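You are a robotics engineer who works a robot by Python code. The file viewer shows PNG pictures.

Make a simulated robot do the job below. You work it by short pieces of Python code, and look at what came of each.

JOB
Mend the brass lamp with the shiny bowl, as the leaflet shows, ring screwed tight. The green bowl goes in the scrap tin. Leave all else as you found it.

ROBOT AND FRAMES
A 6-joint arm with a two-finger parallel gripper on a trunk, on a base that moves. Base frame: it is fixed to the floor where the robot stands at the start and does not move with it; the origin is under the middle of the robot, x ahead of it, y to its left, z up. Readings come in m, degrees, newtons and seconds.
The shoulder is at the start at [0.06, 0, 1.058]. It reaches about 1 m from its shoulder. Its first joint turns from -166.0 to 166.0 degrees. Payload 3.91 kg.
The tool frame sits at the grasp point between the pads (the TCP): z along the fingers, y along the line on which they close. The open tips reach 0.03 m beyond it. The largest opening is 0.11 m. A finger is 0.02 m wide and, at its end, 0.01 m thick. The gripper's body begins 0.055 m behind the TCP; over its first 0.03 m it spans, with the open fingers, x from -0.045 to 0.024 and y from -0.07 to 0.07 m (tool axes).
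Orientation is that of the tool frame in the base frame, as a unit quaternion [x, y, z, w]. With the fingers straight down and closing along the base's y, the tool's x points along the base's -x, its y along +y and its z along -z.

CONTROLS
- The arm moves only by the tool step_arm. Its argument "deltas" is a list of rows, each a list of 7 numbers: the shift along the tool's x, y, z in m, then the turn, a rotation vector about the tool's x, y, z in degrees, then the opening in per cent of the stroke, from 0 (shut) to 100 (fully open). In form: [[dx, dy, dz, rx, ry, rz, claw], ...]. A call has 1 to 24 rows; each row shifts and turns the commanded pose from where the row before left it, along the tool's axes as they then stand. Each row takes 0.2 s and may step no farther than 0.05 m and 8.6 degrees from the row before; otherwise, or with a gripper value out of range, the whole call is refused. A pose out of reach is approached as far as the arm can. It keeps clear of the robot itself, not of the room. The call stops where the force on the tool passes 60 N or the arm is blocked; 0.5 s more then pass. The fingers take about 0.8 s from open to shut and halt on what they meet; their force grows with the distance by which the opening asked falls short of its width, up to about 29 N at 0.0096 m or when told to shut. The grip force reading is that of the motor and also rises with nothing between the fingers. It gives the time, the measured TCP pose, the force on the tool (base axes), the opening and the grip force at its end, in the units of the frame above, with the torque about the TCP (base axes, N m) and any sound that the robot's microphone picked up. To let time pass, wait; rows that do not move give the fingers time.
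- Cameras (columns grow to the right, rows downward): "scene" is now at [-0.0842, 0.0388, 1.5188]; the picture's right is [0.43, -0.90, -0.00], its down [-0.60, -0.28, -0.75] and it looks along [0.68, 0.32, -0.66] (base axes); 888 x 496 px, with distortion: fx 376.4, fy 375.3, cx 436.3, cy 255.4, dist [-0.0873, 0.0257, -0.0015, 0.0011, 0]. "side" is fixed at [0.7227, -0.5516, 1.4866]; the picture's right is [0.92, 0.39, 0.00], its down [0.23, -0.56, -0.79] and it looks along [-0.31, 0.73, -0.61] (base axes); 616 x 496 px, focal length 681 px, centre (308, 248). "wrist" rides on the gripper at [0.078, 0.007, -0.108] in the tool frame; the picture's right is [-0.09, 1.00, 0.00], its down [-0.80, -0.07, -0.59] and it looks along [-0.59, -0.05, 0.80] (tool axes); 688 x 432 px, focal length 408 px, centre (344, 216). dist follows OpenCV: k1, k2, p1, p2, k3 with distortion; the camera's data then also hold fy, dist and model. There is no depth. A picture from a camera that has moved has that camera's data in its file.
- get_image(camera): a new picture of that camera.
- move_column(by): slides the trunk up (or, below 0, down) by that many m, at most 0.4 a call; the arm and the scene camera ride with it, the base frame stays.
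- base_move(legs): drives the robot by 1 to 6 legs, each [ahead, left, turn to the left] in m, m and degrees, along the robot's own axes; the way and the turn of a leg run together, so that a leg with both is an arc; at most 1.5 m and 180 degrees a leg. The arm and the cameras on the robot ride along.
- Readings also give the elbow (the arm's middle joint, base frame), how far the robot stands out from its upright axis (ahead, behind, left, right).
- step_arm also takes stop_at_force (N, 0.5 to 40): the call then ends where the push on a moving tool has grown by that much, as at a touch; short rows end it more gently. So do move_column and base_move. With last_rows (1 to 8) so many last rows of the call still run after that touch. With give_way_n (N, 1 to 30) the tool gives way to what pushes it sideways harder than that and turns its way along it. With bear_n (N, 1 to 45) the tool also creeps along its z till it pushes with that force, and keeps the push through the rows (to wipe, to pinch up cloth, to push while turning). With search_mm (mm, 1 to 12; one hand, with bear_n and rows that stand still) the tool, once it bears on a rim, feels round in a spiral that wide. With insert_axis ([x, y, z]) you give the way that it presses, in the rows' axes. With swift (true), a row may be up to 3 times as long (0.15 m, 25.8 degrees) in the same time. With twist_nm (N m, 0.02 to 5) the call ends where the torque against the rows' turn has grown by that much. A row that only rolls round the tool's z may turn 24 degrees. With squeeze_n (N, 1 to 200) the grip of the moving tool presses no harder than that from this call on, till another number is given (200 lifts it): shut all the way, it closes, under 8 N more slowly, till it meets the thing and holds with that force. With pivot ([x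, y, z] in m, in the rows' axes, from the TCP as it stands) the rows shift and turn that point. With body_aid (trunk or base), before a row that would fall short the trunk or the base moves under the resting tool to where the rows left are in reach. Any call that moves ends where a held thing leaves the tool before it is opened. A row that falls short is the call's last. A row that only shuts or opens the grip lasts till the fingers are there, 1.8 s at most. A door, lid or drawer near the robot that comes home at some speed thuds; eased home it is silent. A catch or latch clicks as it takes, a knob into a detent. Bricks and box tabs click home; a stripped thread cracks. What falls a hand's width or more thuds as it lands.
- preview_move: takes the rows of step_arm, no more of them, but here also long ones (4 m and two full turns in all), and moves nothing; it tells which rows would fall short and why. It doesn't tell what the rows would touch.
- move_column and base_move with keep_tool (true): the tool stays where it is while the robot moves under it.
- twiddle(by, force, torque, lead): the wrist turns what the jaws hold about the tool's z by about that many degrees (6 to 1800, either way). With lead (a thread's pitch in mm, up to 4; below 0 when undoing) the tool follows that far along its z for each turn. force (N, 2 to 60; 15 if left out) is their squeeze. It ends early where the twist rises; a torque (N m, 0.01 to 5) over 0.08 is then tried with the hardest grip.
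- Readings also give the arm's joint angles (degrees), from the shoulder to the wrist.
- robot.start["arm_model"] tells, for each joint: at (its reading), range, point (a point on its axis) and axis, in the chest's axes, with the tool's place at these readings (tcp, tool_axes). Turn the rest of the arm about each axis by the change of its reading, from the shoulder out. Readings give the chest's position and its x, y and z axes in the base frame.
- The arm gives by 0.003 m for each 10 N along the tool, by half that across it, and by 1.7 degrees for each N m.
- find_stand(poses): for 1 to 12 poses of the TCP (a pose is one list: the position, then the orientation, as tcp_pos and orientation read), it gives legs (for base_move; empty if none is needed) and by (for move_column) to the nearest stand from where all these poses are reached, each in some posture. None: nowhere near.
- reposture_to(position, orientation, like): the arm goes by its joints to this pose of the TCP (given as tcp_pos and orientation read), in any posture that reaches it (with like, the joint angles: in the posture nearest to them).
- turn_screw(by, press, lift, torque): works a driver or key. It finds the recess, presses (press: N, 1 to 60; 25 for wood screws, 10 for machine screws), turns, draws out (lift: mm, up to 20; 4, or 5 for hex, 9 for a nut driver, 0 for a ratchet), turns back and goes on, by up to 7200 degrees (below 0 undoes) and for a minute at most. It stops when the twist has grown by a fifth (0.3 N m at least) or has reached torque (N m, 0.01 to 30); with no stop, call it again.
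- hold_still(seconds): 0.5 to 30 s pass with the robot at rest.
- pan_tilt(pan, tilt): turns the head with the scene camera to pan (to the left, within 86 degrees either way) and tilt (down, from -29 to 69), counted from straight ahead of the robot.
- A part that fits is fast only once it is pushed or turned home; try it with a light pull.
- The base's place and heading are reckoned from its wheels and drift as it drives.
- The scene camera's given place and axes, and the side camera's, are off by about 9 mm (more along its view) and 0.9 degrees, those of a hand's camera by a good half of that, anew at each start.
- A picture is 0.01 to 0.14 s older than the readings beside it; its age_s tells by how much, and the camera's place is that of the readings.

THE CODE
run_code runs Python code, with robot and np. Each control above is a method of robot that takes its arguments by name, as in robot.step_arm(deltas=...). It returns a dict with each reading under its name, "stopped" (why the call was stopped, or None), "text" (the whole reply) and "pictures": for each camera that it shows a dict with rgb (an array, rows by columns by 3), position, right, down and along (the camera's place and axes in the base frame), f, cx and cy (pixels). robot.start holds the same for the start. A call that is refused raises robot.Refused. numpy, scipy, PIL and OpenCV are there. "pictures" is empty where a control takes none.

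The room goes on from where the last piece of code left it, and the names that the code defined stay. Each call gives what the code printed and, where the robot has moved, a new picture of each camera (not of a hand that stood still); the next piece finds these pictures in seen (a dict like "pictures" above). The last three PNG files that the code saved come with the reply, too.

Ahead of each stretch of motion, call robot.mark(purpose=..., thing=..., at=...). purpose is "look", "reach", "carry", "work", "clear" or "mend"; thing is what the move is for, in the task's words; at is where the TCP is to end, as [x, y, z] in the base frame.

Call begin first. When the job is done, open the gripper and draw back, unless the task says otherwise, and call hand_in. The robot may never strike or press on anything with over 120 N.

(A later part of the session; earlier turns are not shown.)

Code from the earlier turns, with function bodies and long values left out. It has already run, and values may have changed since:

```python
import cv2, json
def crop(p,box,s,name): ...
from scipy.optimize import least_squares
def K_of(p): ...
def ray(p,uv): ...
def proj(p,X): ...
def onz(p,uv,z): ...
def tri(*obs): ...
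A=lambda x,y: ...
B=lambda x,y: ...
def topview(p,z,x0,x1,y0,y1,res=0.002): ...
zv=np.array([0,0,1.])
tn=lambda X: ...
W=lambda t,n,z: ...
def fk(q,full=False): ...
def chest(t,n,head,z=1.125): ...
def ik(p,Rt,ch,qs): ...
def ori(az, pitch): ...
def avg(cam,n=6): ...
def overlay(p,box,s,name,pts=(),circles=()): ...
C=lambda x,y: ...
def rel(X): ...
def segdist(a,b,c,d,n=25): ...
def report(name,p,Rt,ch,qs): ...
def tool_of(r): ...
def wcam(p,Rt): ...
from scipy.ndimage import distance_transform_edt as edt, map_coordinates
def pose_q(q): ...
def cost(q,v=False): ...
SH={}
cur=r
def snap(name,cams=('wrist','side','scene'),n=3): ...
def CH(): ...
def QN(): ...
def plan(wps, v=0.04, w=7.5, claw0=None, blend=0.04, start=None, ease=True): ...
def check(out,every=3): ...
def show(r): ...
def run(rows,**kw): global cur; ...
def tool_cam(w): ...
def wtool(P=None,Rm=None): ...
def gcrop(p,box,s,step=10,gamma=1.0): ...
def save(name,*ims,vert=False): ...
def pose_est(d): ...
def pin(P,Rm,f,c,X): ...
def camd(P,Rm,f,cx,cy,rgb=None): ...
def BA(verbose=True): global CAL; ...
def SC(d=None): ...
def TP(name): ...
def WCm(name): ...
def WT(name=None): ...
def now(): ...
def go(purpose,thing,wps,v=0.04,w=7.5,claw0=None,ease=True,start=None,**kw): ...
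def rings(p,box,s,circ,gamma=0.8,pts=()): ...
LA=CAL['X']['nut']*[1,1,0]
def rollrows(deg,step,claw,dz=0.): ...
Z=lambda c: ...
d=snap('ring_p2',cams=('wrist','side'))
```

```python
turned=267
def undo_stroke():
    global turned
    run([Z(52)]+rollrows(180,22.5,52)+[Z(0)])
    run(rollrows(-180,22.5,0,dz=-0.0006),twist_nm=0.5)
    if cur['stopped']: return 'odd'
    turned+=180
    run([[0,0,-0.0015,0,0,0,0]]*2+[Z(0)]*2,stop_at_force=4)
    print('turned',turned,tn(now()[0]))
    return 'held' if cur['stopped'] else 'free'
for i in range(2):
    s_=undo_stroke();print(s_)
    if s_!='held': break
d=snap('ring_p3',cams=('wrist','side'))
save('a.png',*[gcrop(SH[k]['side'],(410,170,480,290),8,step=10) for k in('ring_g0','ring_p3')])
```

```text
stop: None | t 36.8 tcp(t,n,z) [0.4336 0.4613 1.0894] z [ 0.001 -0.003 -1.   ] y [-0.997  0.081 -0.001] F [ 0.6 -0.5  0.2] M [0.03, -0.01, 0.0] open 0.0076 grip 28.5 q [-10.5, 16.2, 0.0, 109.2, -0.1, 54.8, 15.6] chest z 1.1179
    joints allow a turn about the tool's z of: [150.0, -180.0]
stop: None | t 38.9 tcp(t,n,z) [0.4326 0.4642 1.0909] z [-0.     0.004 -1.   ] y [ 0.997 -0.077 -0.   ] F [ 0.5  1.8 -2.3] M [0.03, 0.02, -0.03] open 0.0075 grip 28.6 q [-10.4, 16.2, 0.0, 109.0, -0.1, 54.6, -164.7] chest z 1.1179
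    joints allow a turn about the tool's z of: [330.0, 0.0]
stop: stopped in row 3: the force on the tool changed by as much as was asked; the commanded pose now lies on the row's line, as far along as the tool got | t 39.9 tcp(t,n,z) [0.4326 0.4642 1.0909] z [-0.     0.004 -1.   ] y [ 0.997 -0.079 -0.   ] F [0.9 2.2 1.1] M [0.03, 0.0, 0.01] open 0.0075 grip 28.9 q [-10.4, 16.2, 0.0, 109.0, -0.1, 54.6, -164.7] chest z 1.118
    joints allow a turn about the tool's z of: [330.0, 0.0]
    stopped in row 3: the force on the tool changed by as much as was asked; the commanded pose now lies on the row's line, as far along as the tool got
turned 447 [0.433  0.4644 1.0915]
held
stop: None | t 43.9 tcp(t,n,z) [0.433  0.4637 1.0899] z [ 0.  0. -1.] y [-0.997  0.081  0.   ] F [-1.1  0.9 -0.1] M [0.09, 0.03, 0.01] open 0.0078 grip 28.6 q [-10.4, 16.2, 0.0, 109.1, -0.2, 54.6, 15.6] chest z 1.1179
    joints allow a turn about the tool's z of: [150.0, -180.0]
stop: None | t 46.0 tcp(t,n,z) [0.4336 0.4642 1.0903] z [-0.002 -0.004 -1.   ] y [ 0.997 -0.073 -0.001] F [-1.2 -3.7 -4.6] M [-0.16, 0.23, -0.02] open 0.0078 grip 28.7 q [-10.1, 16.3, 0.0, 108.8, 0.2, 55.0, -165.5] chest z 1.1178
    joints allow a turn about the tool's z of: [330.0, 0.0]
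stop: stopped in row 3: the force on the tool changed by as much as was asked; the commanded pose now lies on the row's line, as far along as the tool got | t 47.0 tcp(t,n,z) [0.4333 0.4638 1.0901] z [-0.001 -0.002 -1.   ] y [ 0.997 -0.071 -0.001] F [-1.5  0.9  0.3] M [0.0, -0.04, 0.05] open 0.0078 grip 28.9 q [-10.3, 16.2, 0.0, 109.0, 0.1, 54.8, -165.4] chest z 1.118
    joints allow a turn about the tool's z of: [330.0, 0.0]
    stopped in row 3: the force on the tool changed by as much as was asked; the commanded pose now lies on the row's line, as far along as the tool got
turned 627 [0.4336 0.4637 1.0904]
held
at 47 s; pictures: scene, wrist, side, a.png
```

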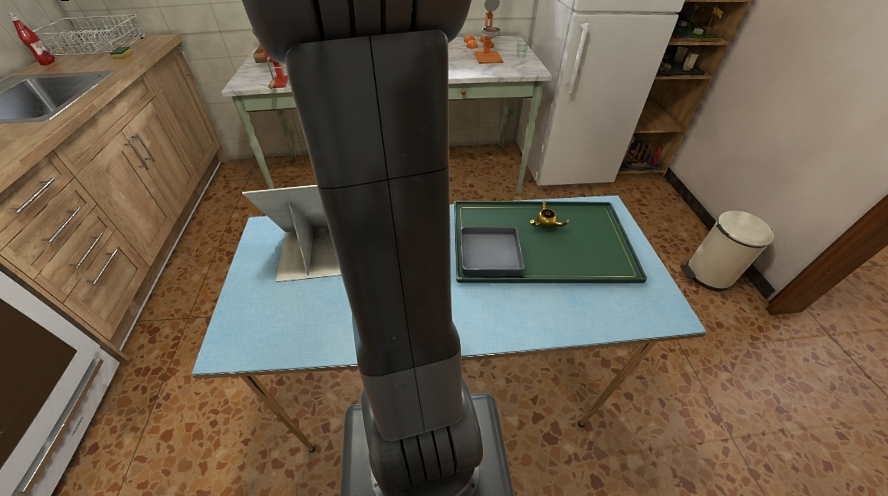

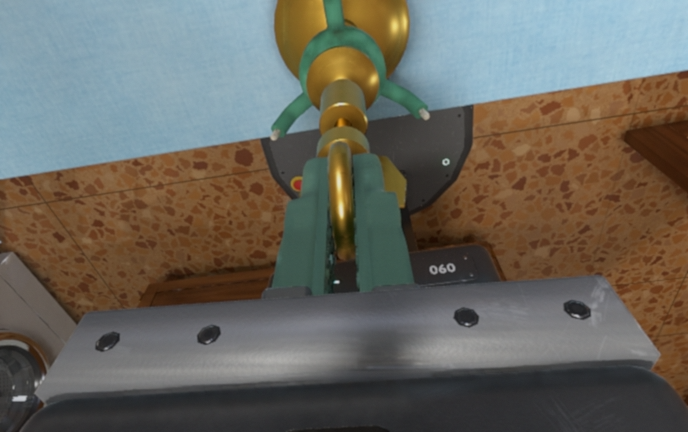

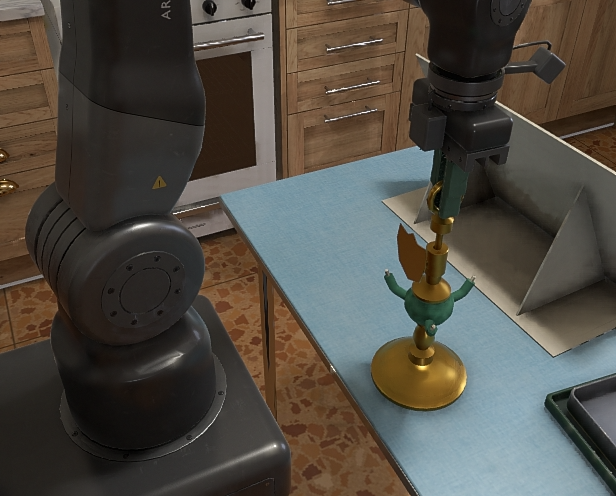

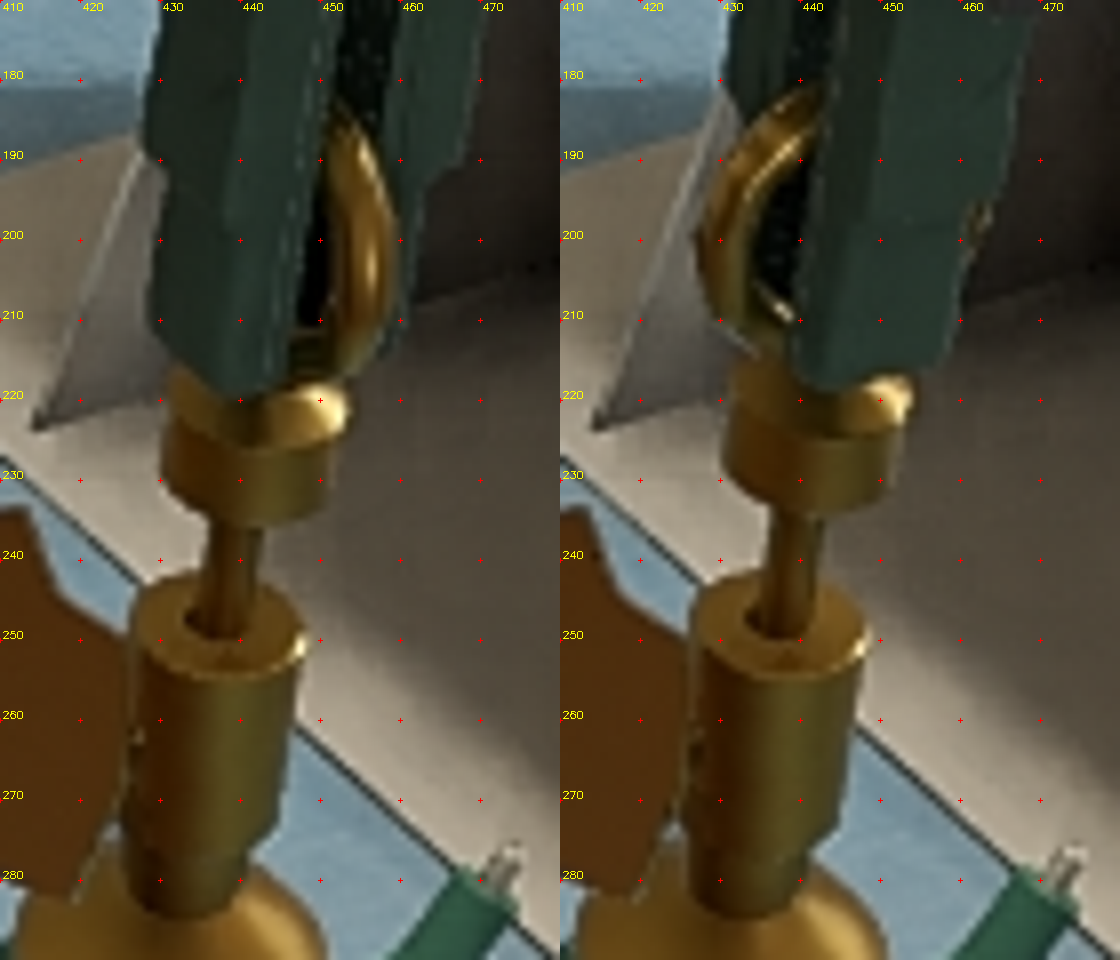

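```python
def shift(a,b,box):
    f=lambda p:cv2.cvtColor(p['rgb'],cv2.COLOR_RGB2LAB)[...,2].astype(np.float32)
    A_,B_=f(a),f(b);x0,y0,x1,y1=box
    yy,xx=np.mgrid[y0:y1,x0:x1]
    s=least_squares(lambda d:(map_coordinates(B_,[yy+d[1],xx+d[0]],order=3)*d[2]+d[3]-A_[y0:y1,x0:x1]).ravel(),[0.1,0.1,1,0],diff_step=1e-2)
    return s.x[:2].round(2)
def lampmove(k): return shift(SH['ring1']['side'],SH[k]['side'],(366,350,472,415))
for k in('ring_t1','ring_t2','ring_p3'): print(k,shift(SH['ring_g0']['side'],SH[k]['side'],(426,228,456,240)),lampmove(k))
def undo_stroke():
    global turned
    run([Z(52)]+rollrows(180,22.5,52)+[Z(0)])
    run(rollrows(-180,20,0,dz=-0.0004),twist_nm=0.5)
    if cur['stopped']: return 'odd'
    turned+=180
    run([[0,0,-0.0015,0,0,0,0]]*2+[Z(0)]*2,stop_at_force=3.5)
    print('turned',turned,tn(now()[0]))
    return 'held' if cur['stopped'] else 'free'
for i in range(2):
    s_=undo_stroke();print(s_)
    if s_!='held': break
d=snap('ring_p4',cams=('wrist','side'))
for k in('ring_p4',): print(k,shift(SH['ring_g0']['side'],SH[k]['side'],(426,228,456,240)),lampmove(k))
save('a.png',*[gcrop(SH[k]['side'],(410,170,480,290),8,step=10) for k in('ring_g0','ring_p4')])
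```

```text
ring_t1 [-0.11 -0.39] [-0.08 -0.12]
ring_t2 [ 0.09 -0.45] [-0.08 -0.09]
ring_p3 [ 0.27 -1.39] [ 0.05 -0.15]
stop: None | t 51.2 tcp(t,n,z) [0.433  0.4638 1.0921] z [-0.003 -0.001 -1.   ] y [-0.997  0.075  0.003] F [-1.8  0.1  0.3] M [-0.02, -0.04, 0.02] open 0.0078 grip 28.9 q [-10.2, 16.1, 0.0, 108.9, 0.1, 55.0, 14.8] chest z 1.1179
    joints allow a turn about the tool's z of: [150.0, -180.0]
stop: None | t 53.5 tcp(t,n,z) [0.433  0.464  1.0926] z [ 0.001  0.002 -1.   ] y [ 0.997 -0.073  0.001] F [-3.4  0.9  0.4] M [0.02, 0.03, -0.01] open 0.0078 grip 29.4 q [-10.3, 16.0, 0.0, 109.0, 0.0, 54.9, -165.1] chest z 1.1179
    joints allow a turn about the tool's z of: [330.0, 0.0]
stop: stopped in row 3: the force on the tool changed by as much as was asked; the commanded pose now lies on the row's line, as far along as the tool got | t 54.6 tcp(t,n,z) [0.433  0.464  1.0926] z [ 0.001  0.002 -1.   ] y [ 0.997 -0.071  0.001] F [-1.7  0.9  1.4] M [0.0, 0.02, 0.01] open 0.0078 grip 28.7 q [-10.3, 16.0, 0.0, 109.0, 0.0, 54.9, -165.3] chest z 1.1179
    joints allow a turn about the tool's z of: [330.0, 0.0]
    stopped in row 3: the force on the tool changed by as much as was asked; the commanded pose now lies on the row's line, as far along as the tool got
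turned 807 [0.4336 0.4638 1.0925]
held
stop: None | t 58.4 tcp(t,n,z) [0.4334 0.4657 1.0902] z [-0.003 -0.001 -1.   ] y [-0.997  0.075  0.003] F [-0.3  0.2  0.9] M [-0.02, -0.04, 0.02] open 0.0074 grip 29.3 q [-10.2, 16.3, 0.0, 108.7, 0.1, 55.0, 14.8] chest z 1.1179
    joints allow a turn about the tool's z of: [150.0, -180.0]
stop: None | t 60.7 tcp(t,n,z) [0.4335 0.464  1.0911] z [-0.003 -0.001 -1.   ] y [ 0.997 -0.073 -0.003] F [ 0.6 -1.8 -0.7] M [0.08, -0.09, 0.0] open 0.0074 grip 29.4 q [-10.3, 16.0, 0.0, 109.0, 0.1, 55.0, -165.2] chest z 1.1179
    joints allow a turn about the tool's z of: [330.0, 0.0]
stop: stopped in row 2: the force on the tool changed by as much as was asked; the commanded pose now lies on the row's line, as far along as the tool got | t 61.6 tcp(t,n,z) [0.4334 0.4638 1.091 ] z [ 0.  0. -1.] y [ 0.997 -0.071  0.   ] F [-1.3 -2.6  0.2] M [0.02, -0.05, 0.02] open 0.0074 grip 28.9 q [-10.4, 16.0, 0.0, 109.1, 0.0, 55.0, -165.3] chest z 1.1179
    joints allow a turn about the tool's z of: [330.0, 0.0]
    stopped in row 2: the force on the tool changed by as much as was asked; the commanded pose now lies on the row's line, as far along as the tool got
turned 987 [0.4334 0.4629 1.0917]
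held
ring_p4 [ 0.49 -2.04] [ 0.04 -0.07]
at 62 s; pictures: scene, wrist, side, a.png
```

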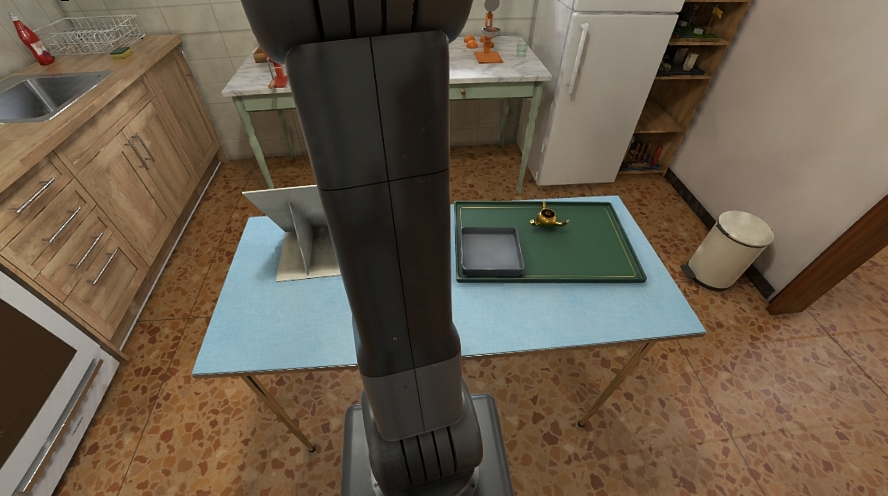

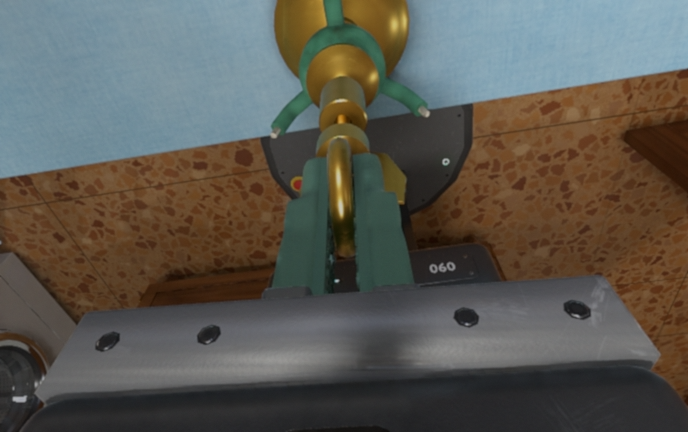

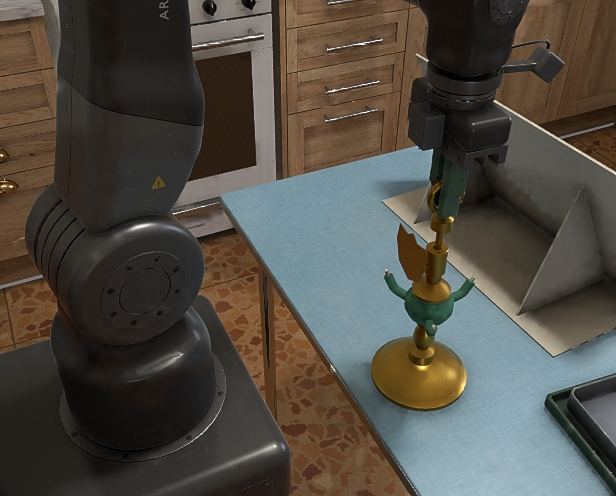

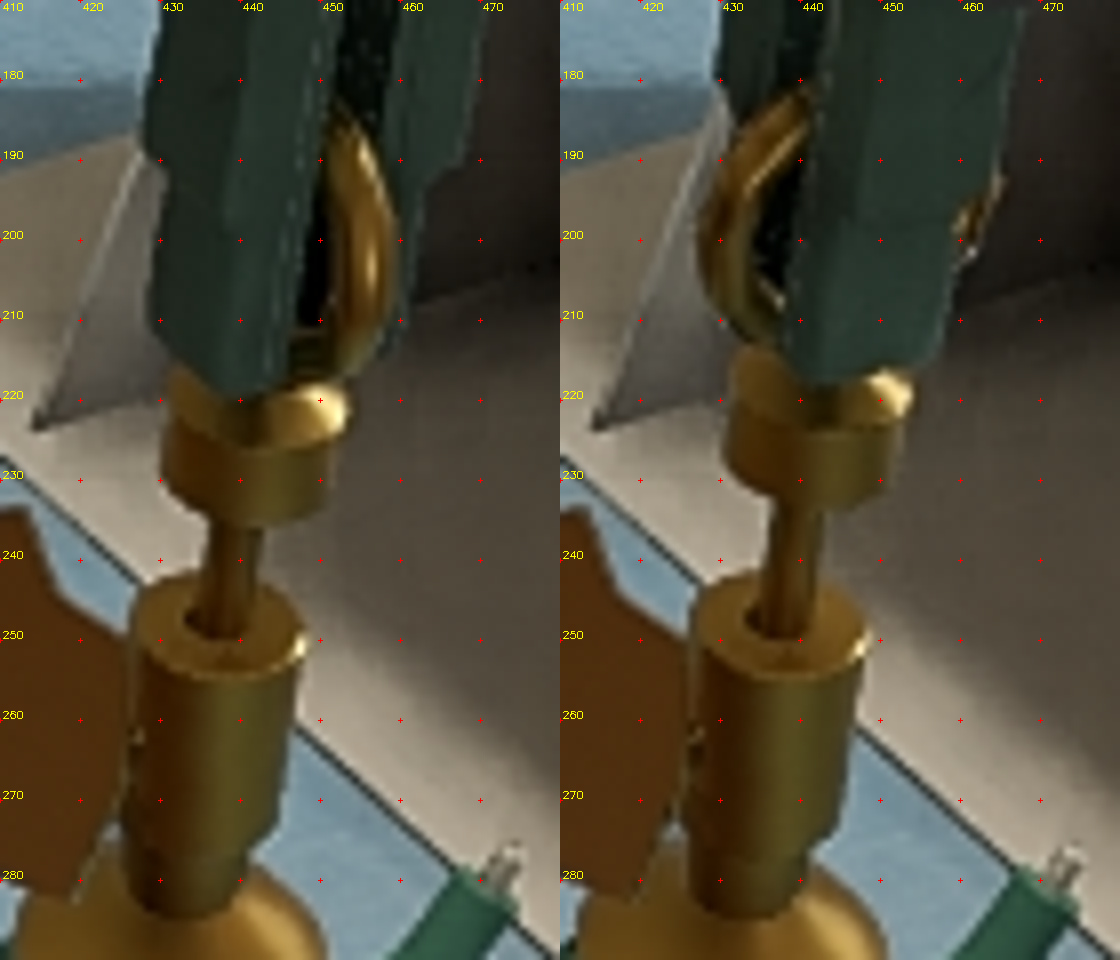

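```python
def undo_stroke(dx=0.):
    global turned
    run([Z(52)]+([[dx,0,0,0,0,8,52]]+rollrows(172,22.5,52) if dx else rollrows(180,22.5,52))+[Z(0)])
    run(rollrows(-180,20,0,dz=-0.0005),twist_nm=0.5)
    if cur['stopped']: return 'odd'
    turned+=180
    run([[0,0,-0.0015,0,0,0,0]]*2+[Z(0)]*2,stop_at_force=4)
    print('turned',turned,tn(now()[0]))
    return 'held' if cur['stopped'] else 'free'
for i in range(3):
    s_=undo_stroke(0.0005 if i==0 else 0);print(s_)
    d=snap('ring_p5',cams=('wrist','side'));sh_=shift(SH['ring_g0']['side'],d['side'],(426,228,456,240));print(sh_,lampmove('ring_p5'))
    if s_!='held' or -sh_[1]/0.75<turned/360-0.5: break
save('a.png',*[gcrop(SH[k]['side'],(410,170,480,290),8,step=10) for k in('ring_g0','ring_p5')])
```

```text
stop: None | t 65.5 tcp(t,n,z) [0.433  0.4638 1.0904] z [-0.003  0.004 -1.   ] y [-0.997  0.073  0.003] F [ 3.4 -0.2  1. ] M [-0.1, -0.1, 0.03] open 0.0074 grip 29.1 q [-10.3, 16.2, 0.0, 108.9, 0.1, 54.8, 14.8] chest z 1.1179
    joints allow a turn about the tool's z of: [150.0, -180.0]
stop: None | t 67.9 tcp(t,n,z) [0.4325 0.4635 1.092 ] z [-0.002 -0.004 -1.   ] y [ 0.998 -0.064 -0.001] F [-1.1 -3.1 -1.7] M [-0.11, 0.12, 0.01] open 0.0079 grip 29.1 q [-10.3, 16.1, 0.0, 108.8, 0.1, 55.2, -165.8] chest z 1.1179
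    joints allow a turn about the tool's z of: [330.0, 0.0]
stop: stopped in row 3: the force on the tool changed by as much as was asked; the commanded pose now lies on the row's line, as far along as the tool got | t 68.9 tcp(t,n,z) [0.4322 0.4632 1.0918] z [-0.001 -0.002 -1.   ] y [ 0.998 -0.062 -0.001] F [-1.9 -1.8 -0.6] M [0.03, -0.02, 0.06] open 0.0079 grip 29.3 q [-10.3, 16.1, 0.0, 108.9, 0.1, 55.0, -165.9] chest z 1.118
    joints allow a turn about the tool's z of: [330.0, 0.0]
    stopped in row 3: the force on the tool changed by as much as was asked; the commanded pose now lies on the row's line, as far along as the tool got
turned 1167 [0.4326 0.4636 1.0921]
held
[ 0.48 -2.4 ] [ 0.05 -0.12]
stop: None | t 72.9 tcp(t,n,z) [0.433  0.465  1.0925] z [ 0.    -0.004 -1.   ] y [-0.998  0.06  -0.   ] F [-0.6  1.2  0.1] M [0.02, -0.04, -0.02] open 0.0079 grip 29.1 q [-10.3, 16.2, 0.0, 108.7, 0.1, 55.3, 14.0] chest z 1.1179
    joints allow a turn about the tool's z of: [150.0, -180.0]
stop: None | t 75.1 tcp(t,n,z) [0.4351 0.4635 1.0922] z [-0.001  0.003 -1.   ] y [ 0.998 -0.056 -0.001] F [-2.9  2.3 -1.3] M [0.23, -0.19, -0.03] open 0.0079 grip 29.1 q [-10.3, 15.8, 0.0, 109.0, 0.0, 54.9, -166.1] chest z 1.1178
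    joints allow a turn about the tool's z of: [330.0, 0.0]
stop: stopped in row 3: the force on the tool changed by as much as was asked; the commanded pose now lies on the row's line, as far along as the tool got | t 76.2 tcp(t,n,z) [0.4351 0.4633 1.0922] z [-0.     0.004 -1.   ] y [ 0.999 -0.053 -0.   ] F [-2.1  1.4  1.3] M [0.02, -0.03, 0.0] open 0.0079 grip 29.1 q [-10.3, 15.8, 0.0, 109.1, 0.0, 54.8, -166.2] chest z 1.118
    joints allow a turn about the tool's z of: [330.0, 0.0]
    stopped in row 3: the force on the tool changed by as much as was asked; the commanded pose now lies on the row's line, as far along as the tool got
turned 1347 [0.4344 0.4629 1.0927]
held
[ 0.58 -2.65] [ 0.04 -0.09]
stop: None | t 80.3 tcp(t,n,z) [0.435  0.4637 1.0927] z [-0.     0.004 -1.   ] y [-0.998  0.056  0.   ] F [0.  2.2 1.5] M [0.01, -0.06, 0.04] open 0.0079 grip 29.4 q [-10.4, 15.8, 0.0, 109.0, -0.1, 54.9, 14.0] chest z 1.1179
    joints allow a turn about the tool's z of: [150.0, -180.0]
stop: None | t 82.8 tcp(t,n,z) [0.4337 0.4634 1.0926] z [-0.008  0.006 -1.   ] y [ 0.999 -0.049 -0.008] F [-2.5  1.7 -0.3] M [0.12, 0.06, 0.0] open 0.0079 grip 28.9 q [-10.0, 15.6, 0.0, 108.9, 0.4, 55.1, -166.8] chest z 1.1179
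    joints allow a turn about the tool's z of: [330.0, 0.0]
stop: None | t 83.7 tcp(t,n,z) [0.4341 0.4635 1.0972] z [-0.003  0.004 -1.   ] y [ 0.999 -0.053 -0.003] F [ 0.4 -0.  -0.3] M [0.0, -0.01, 0.02] open 0.0079 grip 29.2 q [-10.2, 15.3, 0.0, 108.6, 0.2, 55.9, -166.4] chest z 1.1179
    mean force: [-0.07, 0.16, -1.03]
    joints allow a turn about the tool's z of: [330.0, 0.0]
turned 1527 [0.434  0.4636 1.0976]
free
[ 1.29 -5.67] [ 0.03 -0.08]
at 84 s; pictures: scene, wrist, side, a.png
```

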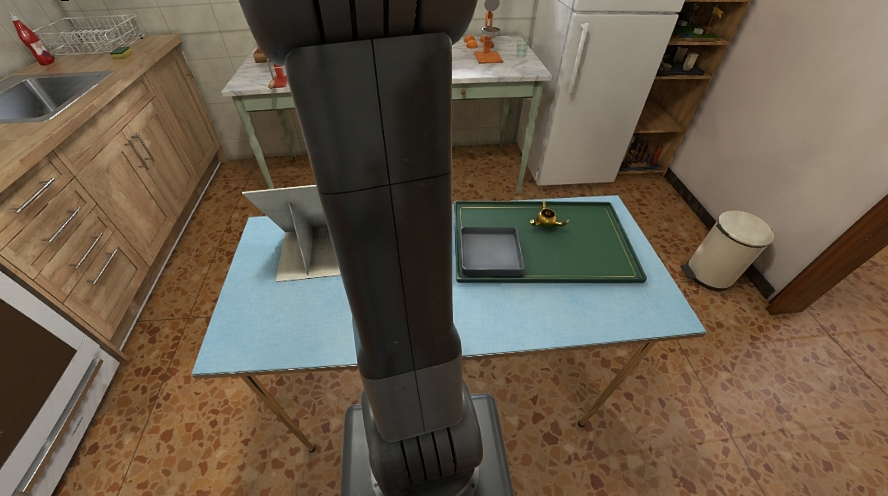

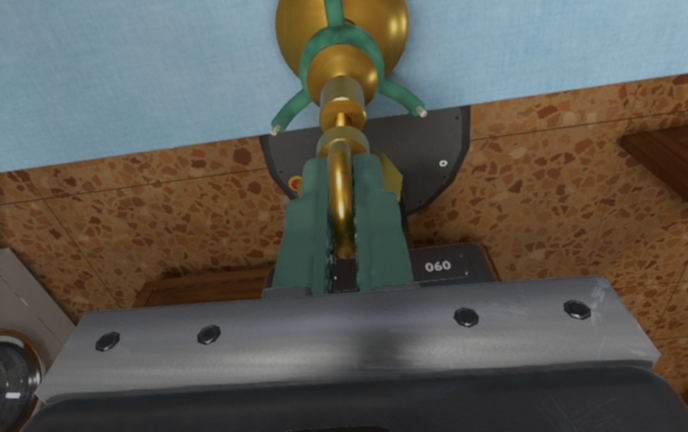

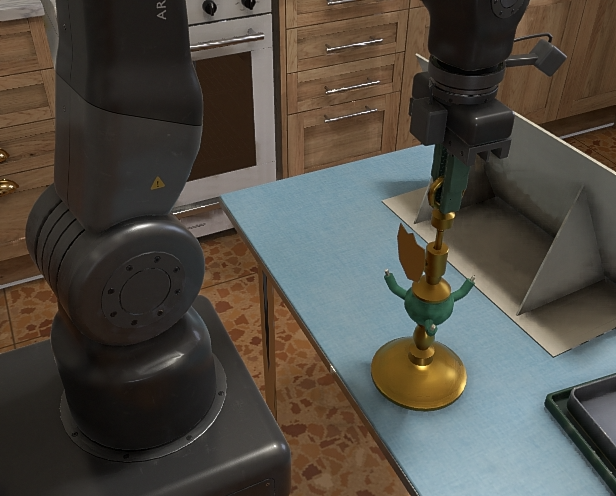

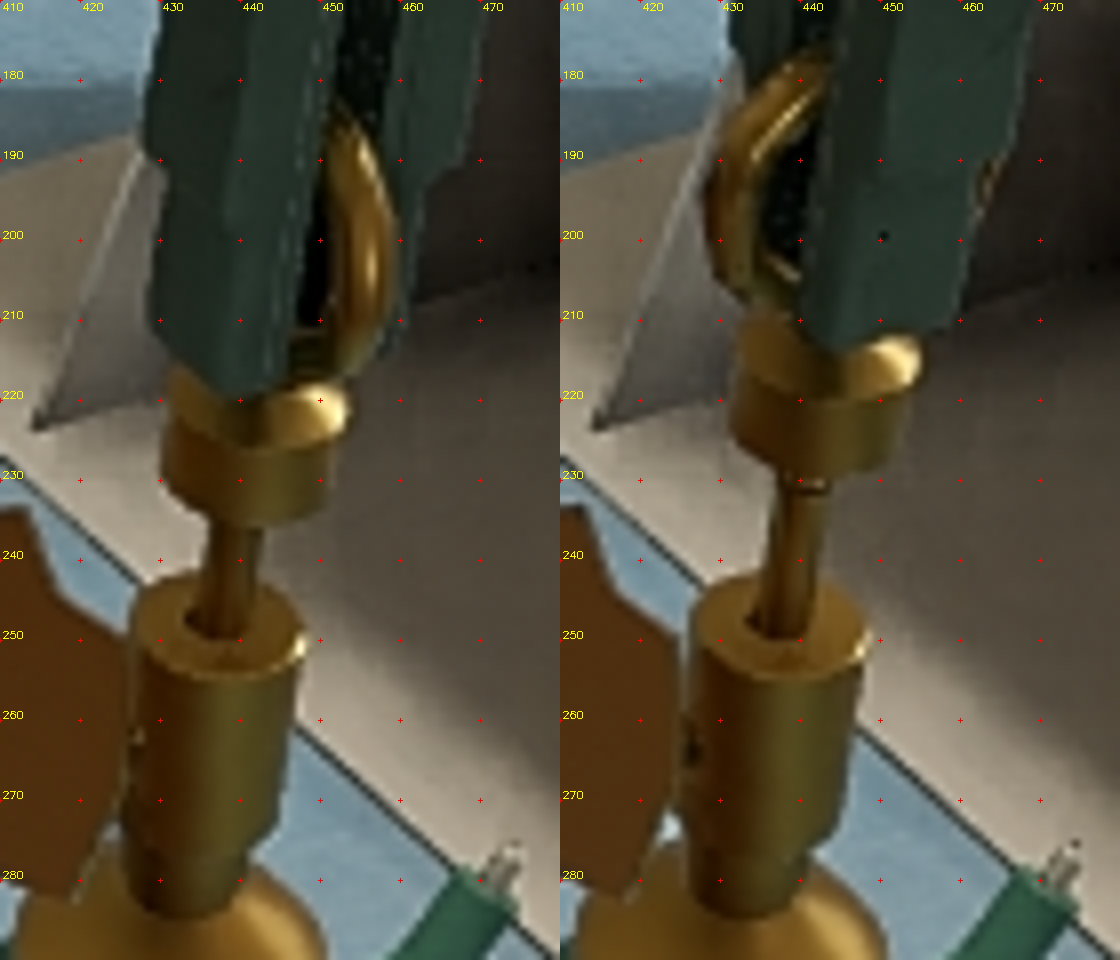

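```python
PR=W(0.10,0.48,0)
go('carry','ring',[(LA+zv*1.128,ori(87,90),0,0.012)])
d=snap('ring_off',cams=('wrist','side'),n=4)
go('carry','ring',[(W(0.30,0.47,1.125),ori(90,90),0),(PR+zv*0.95,ori(90,90),0),(PR+zv*0.868,ori(90,90),0,0.025)],v=0.045)
d=snap('ring_low',cams=('wrist','side'))
save('a.png',gcrop(SH['ring_off']['side'],(380,170,480,340),7),gcrop(SH['ring_off']['wrist'],(270,30,420,200),7))
save('b.png',gcrop(d['side'],(255,140,345,250),8),gcrop(d['wrist'],(280,100,410,280),5))
```

```text
stop: None | t 85.0 tcp(t,n,z) [0.4329 0.4626 1.1275] z [-0.003  0.004 -1.   ] y [ 0.998 -0.056 -0.003] F [-0.  -0.6 -0.5] M [0.02, 0.02, -0.02] open 0.0079 grip 29.0 q [-10.4, 12.3, 0.0, 106.0, 0.2, 61.5, -166.1] chest z 1.1179
    joints allow a turn about the tool's z of: [330.0, 0.0]
stop: None | t 88.9 tcp(t,n,z) [0.1022 0.4778 0.8672] z [ 0.005 -0.004 -1.   ] y [1.    0.005 0.005] F [-0.8 -0.  -1.3] M [-0.01, -0.01, 0.02] open 0.0079 grip 29.4 q [-49.9, 55.6, 0.0, 91.0, 0.3, 33.7, -130.2] chest z 1.1171
    joints allow a turn about the tool's z of: [300.0, -40.0]
at 89 s; pictures: scene, wrist, side, a.png, b.png
```

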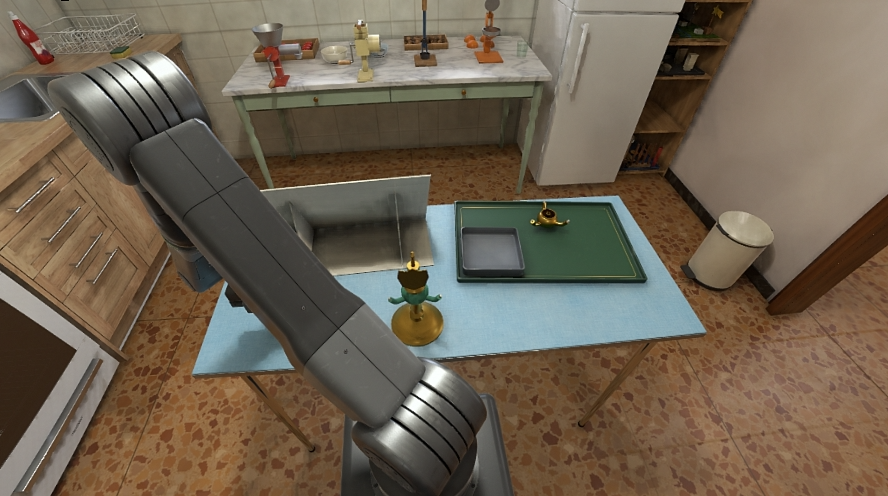

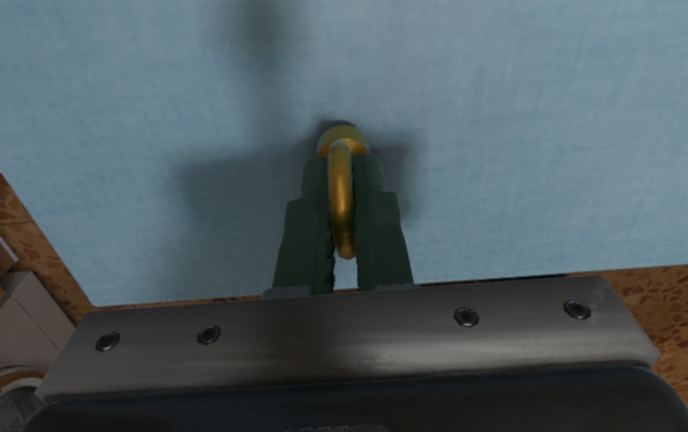

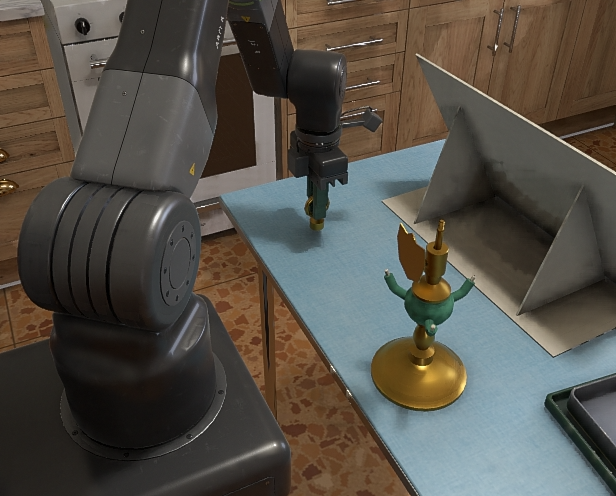

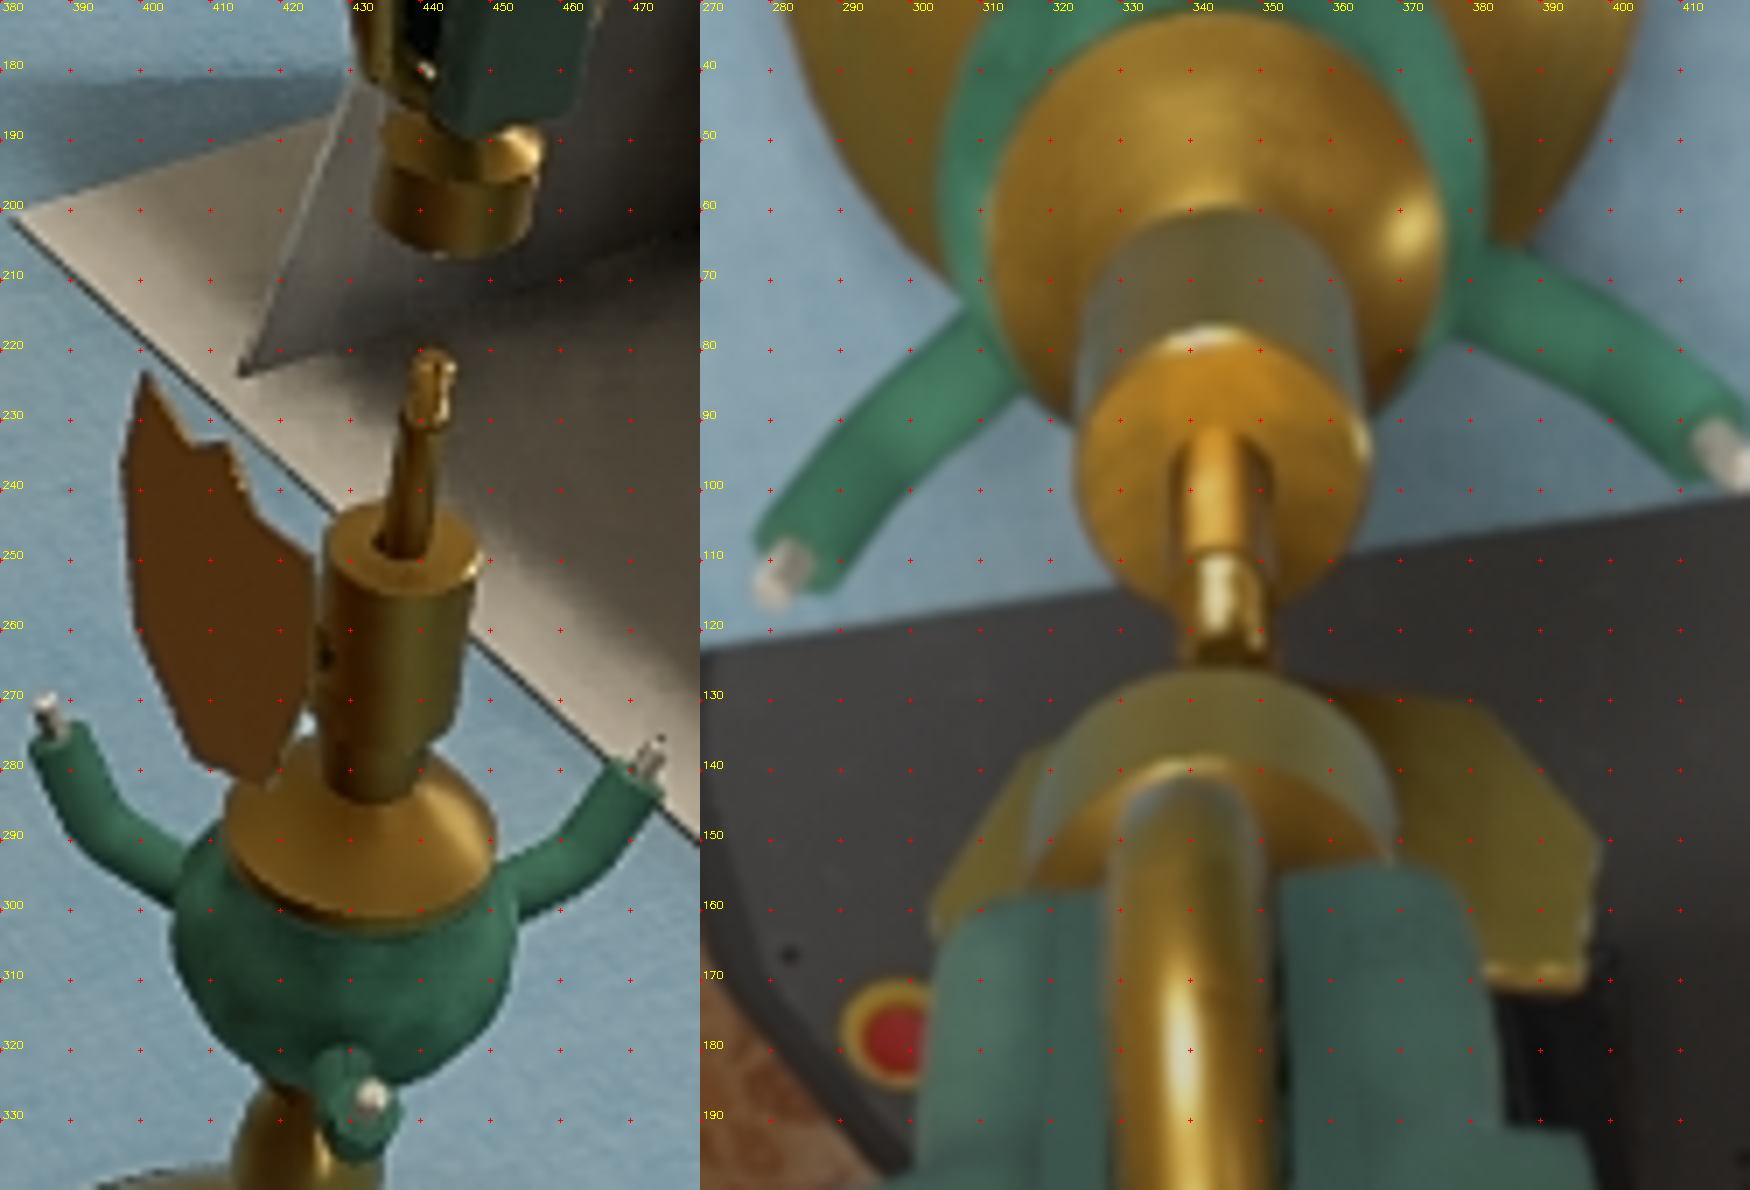

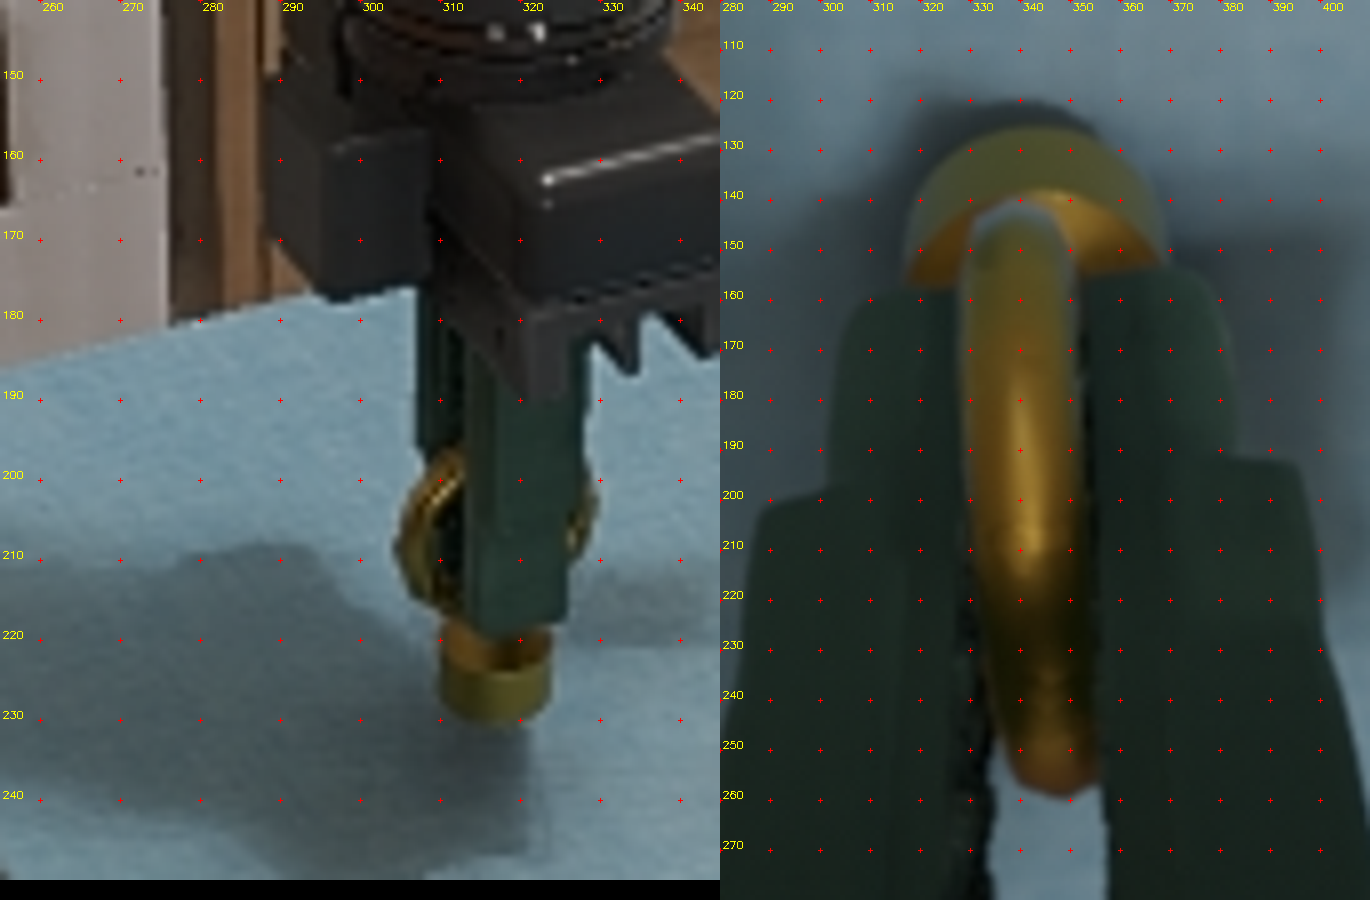

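```python
robot.mark(purpose='carry',thing='ring',at=(PR+zv*0.855).tolist())
run([[0,0,0.002,0,0,0,0]]*11,stop_at_force=2.5)
if cur['stopped']:
    d=snap('ring_set',cams=('wrist','side'));print(tn(pose_est(d)[0]))
    robot.mark(purpose='clear',thing='ring',at=(PR+zv*0.855).tolist())
    run([Z(12),Z(40)])
    d=snap('ring_rel');print(tn(pose_est(d)[0]))
    save('b.png',gcrop(d['side'],(270,160,360,270),8),gcrop(d['wrist'],(280,100,410,280),5))
Wo=WCm('ring_off')
X,e_=tri((SC(),(442,222)),(Wo,(345.7,127.5)));print('rod top',tn(X),e_)
X,e_=tri((SC(),(437.3,248.2)),(Wo,(344.7,97.7)));print('sleeve top',tn(X),e_)
X1,e_=tri((SC(),(424.3,249.5)),(Wo,(396,171.5)));print('shield tip +t',tn(X1),e_)
X2=onz(SC(),(400.8,223),X1[2]);print(tn(X2),np.degrees(np.arctan2(*(tn(X1-X2)[1::-1]))))
```

```text
stop: stopped in row 8: the force on the tool changed by as much as was asked; the commanded pose now lies on the row's line, as far along as the tool got | t 90.9 tcp(t,n,z) [0.1015 0.4795 0.8543] z [ 0.002 -0.005 -1.   ] y [1.    0.005 0.002] F [-0.3  0.2 -0.2] M [0.0, -0.02, 0.05] open 0.0079 grip 29.4 q [-49.8, 57.2, 0.0, 90.8, 0.3, 32.2, -130.3] chest z 1.117
    joints allow a turn about the tool's z of: [300.0, -40.0]
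    stopped in row 8: the force on the tool changed by as much as was asked; the commanded pose now lies on the row's line, as far along as the tool got
[0.1034 0.4788 0.8547]
stop: None | t 92.1 tcp(t,n,z) [0.1013 0.4794 0.8531] z [ 0.004 -0.006 -1.   ] y [1.    0.005 0.004] F [-0.4 -0.5  0.1] M [0.0, 0.01, -0.03] open 0.0439 grip 0.1 q [-49.9, 57.3, 0.0, 90.5, 0.2, 32.5, -130.2] chest z 1.1171
    mean force: [-0.23, 0.1, -0.14]
    joints allow a turn about the tool's z of: [300.0, -40.0]
[0.102  0.4789 0.8541]
rod top [0.4341 0.4622 1.0461] [0.001, 0.001]
sleeve top [0.4333 0.4631 1.0082] [0.0001, 0.0001]
shield tip +t [0.4581 0.4262 1.0371] [0.0006, 0.0006]
[0.408  0.4279 1.0371] -1.9591902376439736
at 92 s; pictures: scene, wrist, side, b.png
```

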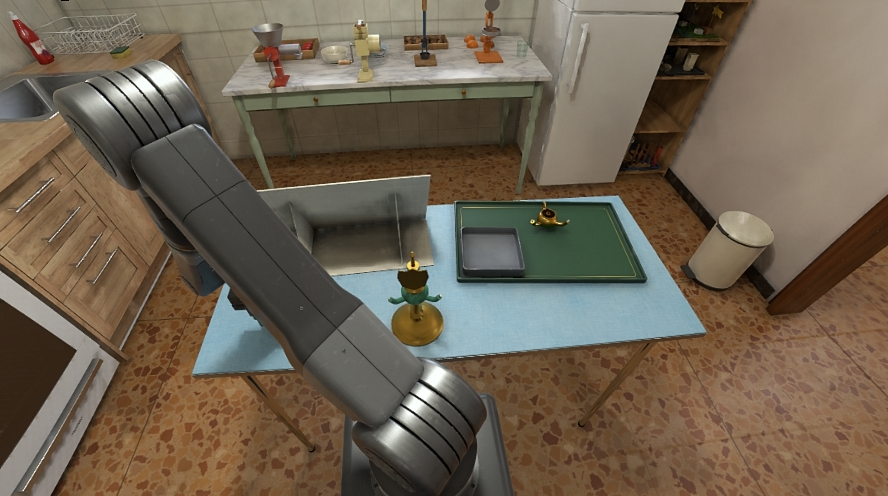

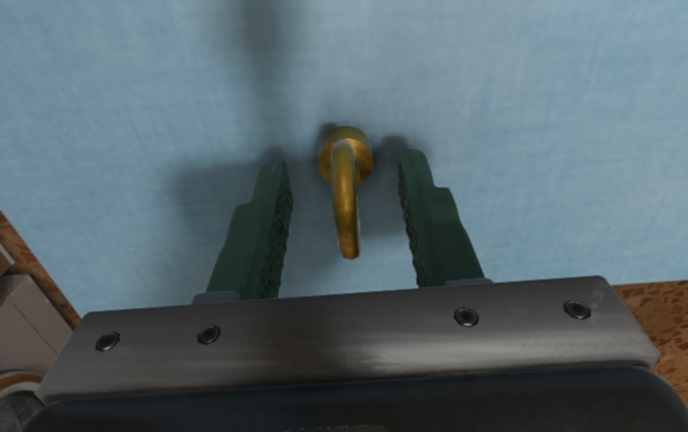

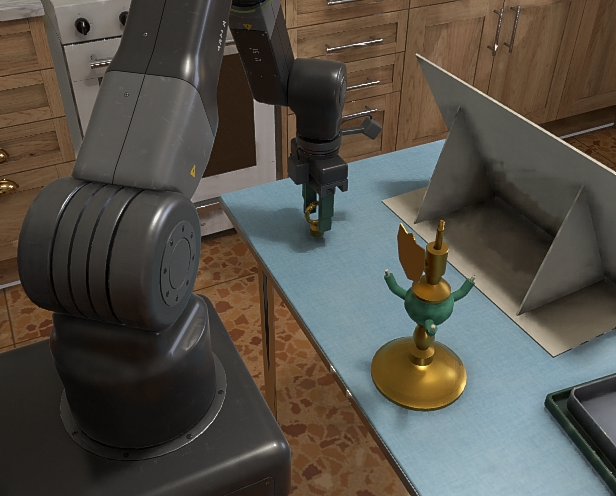

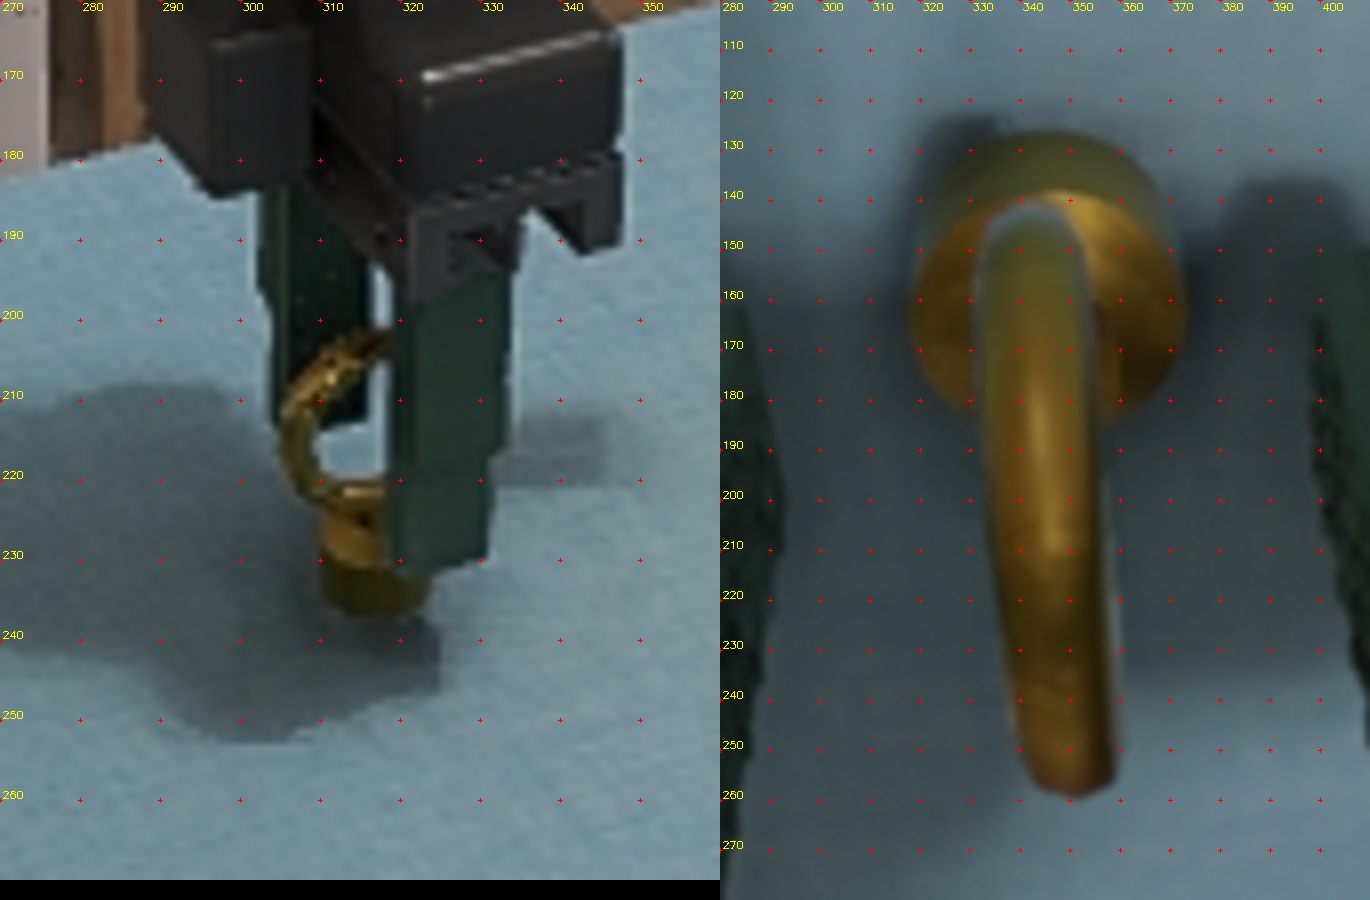

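```python
ZT=0.8005
LA=W(0.4336,0.4636,0)
p,Rt=now()
go('reach','shield',[(p+zv*0.085,Rt,40,0.03),(W(0.31,0.466,1.105),ori(88,90),40),(LA+zv*1.105,ori(88,90),40),(LA+zv*1.012,ori(88,90),40,0.02)],v=0.045)
d=snap('sh_pre',cams=('wrist','side'));print(tn(pose_est(d)[0]))
def trings(name,box,s,circ,Rl=np.eye(3),gamma=0.8):
    # circles about an axis in the tool frame, drawn on the wrist picture
    p=WT(name);im=gcrop(p,box,s,gamma=gamma);a=np.linspace(0,2*np.pi,48)
    for c,rad in circ:
        u=(proj(p,np.array(c)+rad*np.stack([np.cos(a),np.sin(a),0*a],1)@Rl.T)-box[:2])*s
        for x in u: cv2.circle(im,tuple(x.astype(int).tolist()),1,(0,255,255),-1)
    return im
z=pose_est(d)[0][2]
save('b.png',gcrop(d['side'],(380,190,490,330),7),trings('sh_pre',(280,120,410,290),6,[([0,0,z-1.008],.0115),([0,0,z-.977],.0115),([0,0,z-1.046],.003)]))
```

```text
stop: None | t 96.7 tcp(t,n,z) [0.4335 0.4618 1.0107] z [-0.004  0.002 -1.   ] y [ 0.999 -0.034 -0.004] F [0.2 0.1 0.5] M [0.0, 0.0, 0.05] open 0.0439 grip 0.1 q [-10.3, 25.9, 0.0, 114.3, 0.2, 39.6, -167.5] chest z 1.1157
    joints allow a turn about the tool's z of: [340.0, 0.0]
[0.4337 0.462  1.0108]
at 97 s; pictures: scene, wrist, side, b.png
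```

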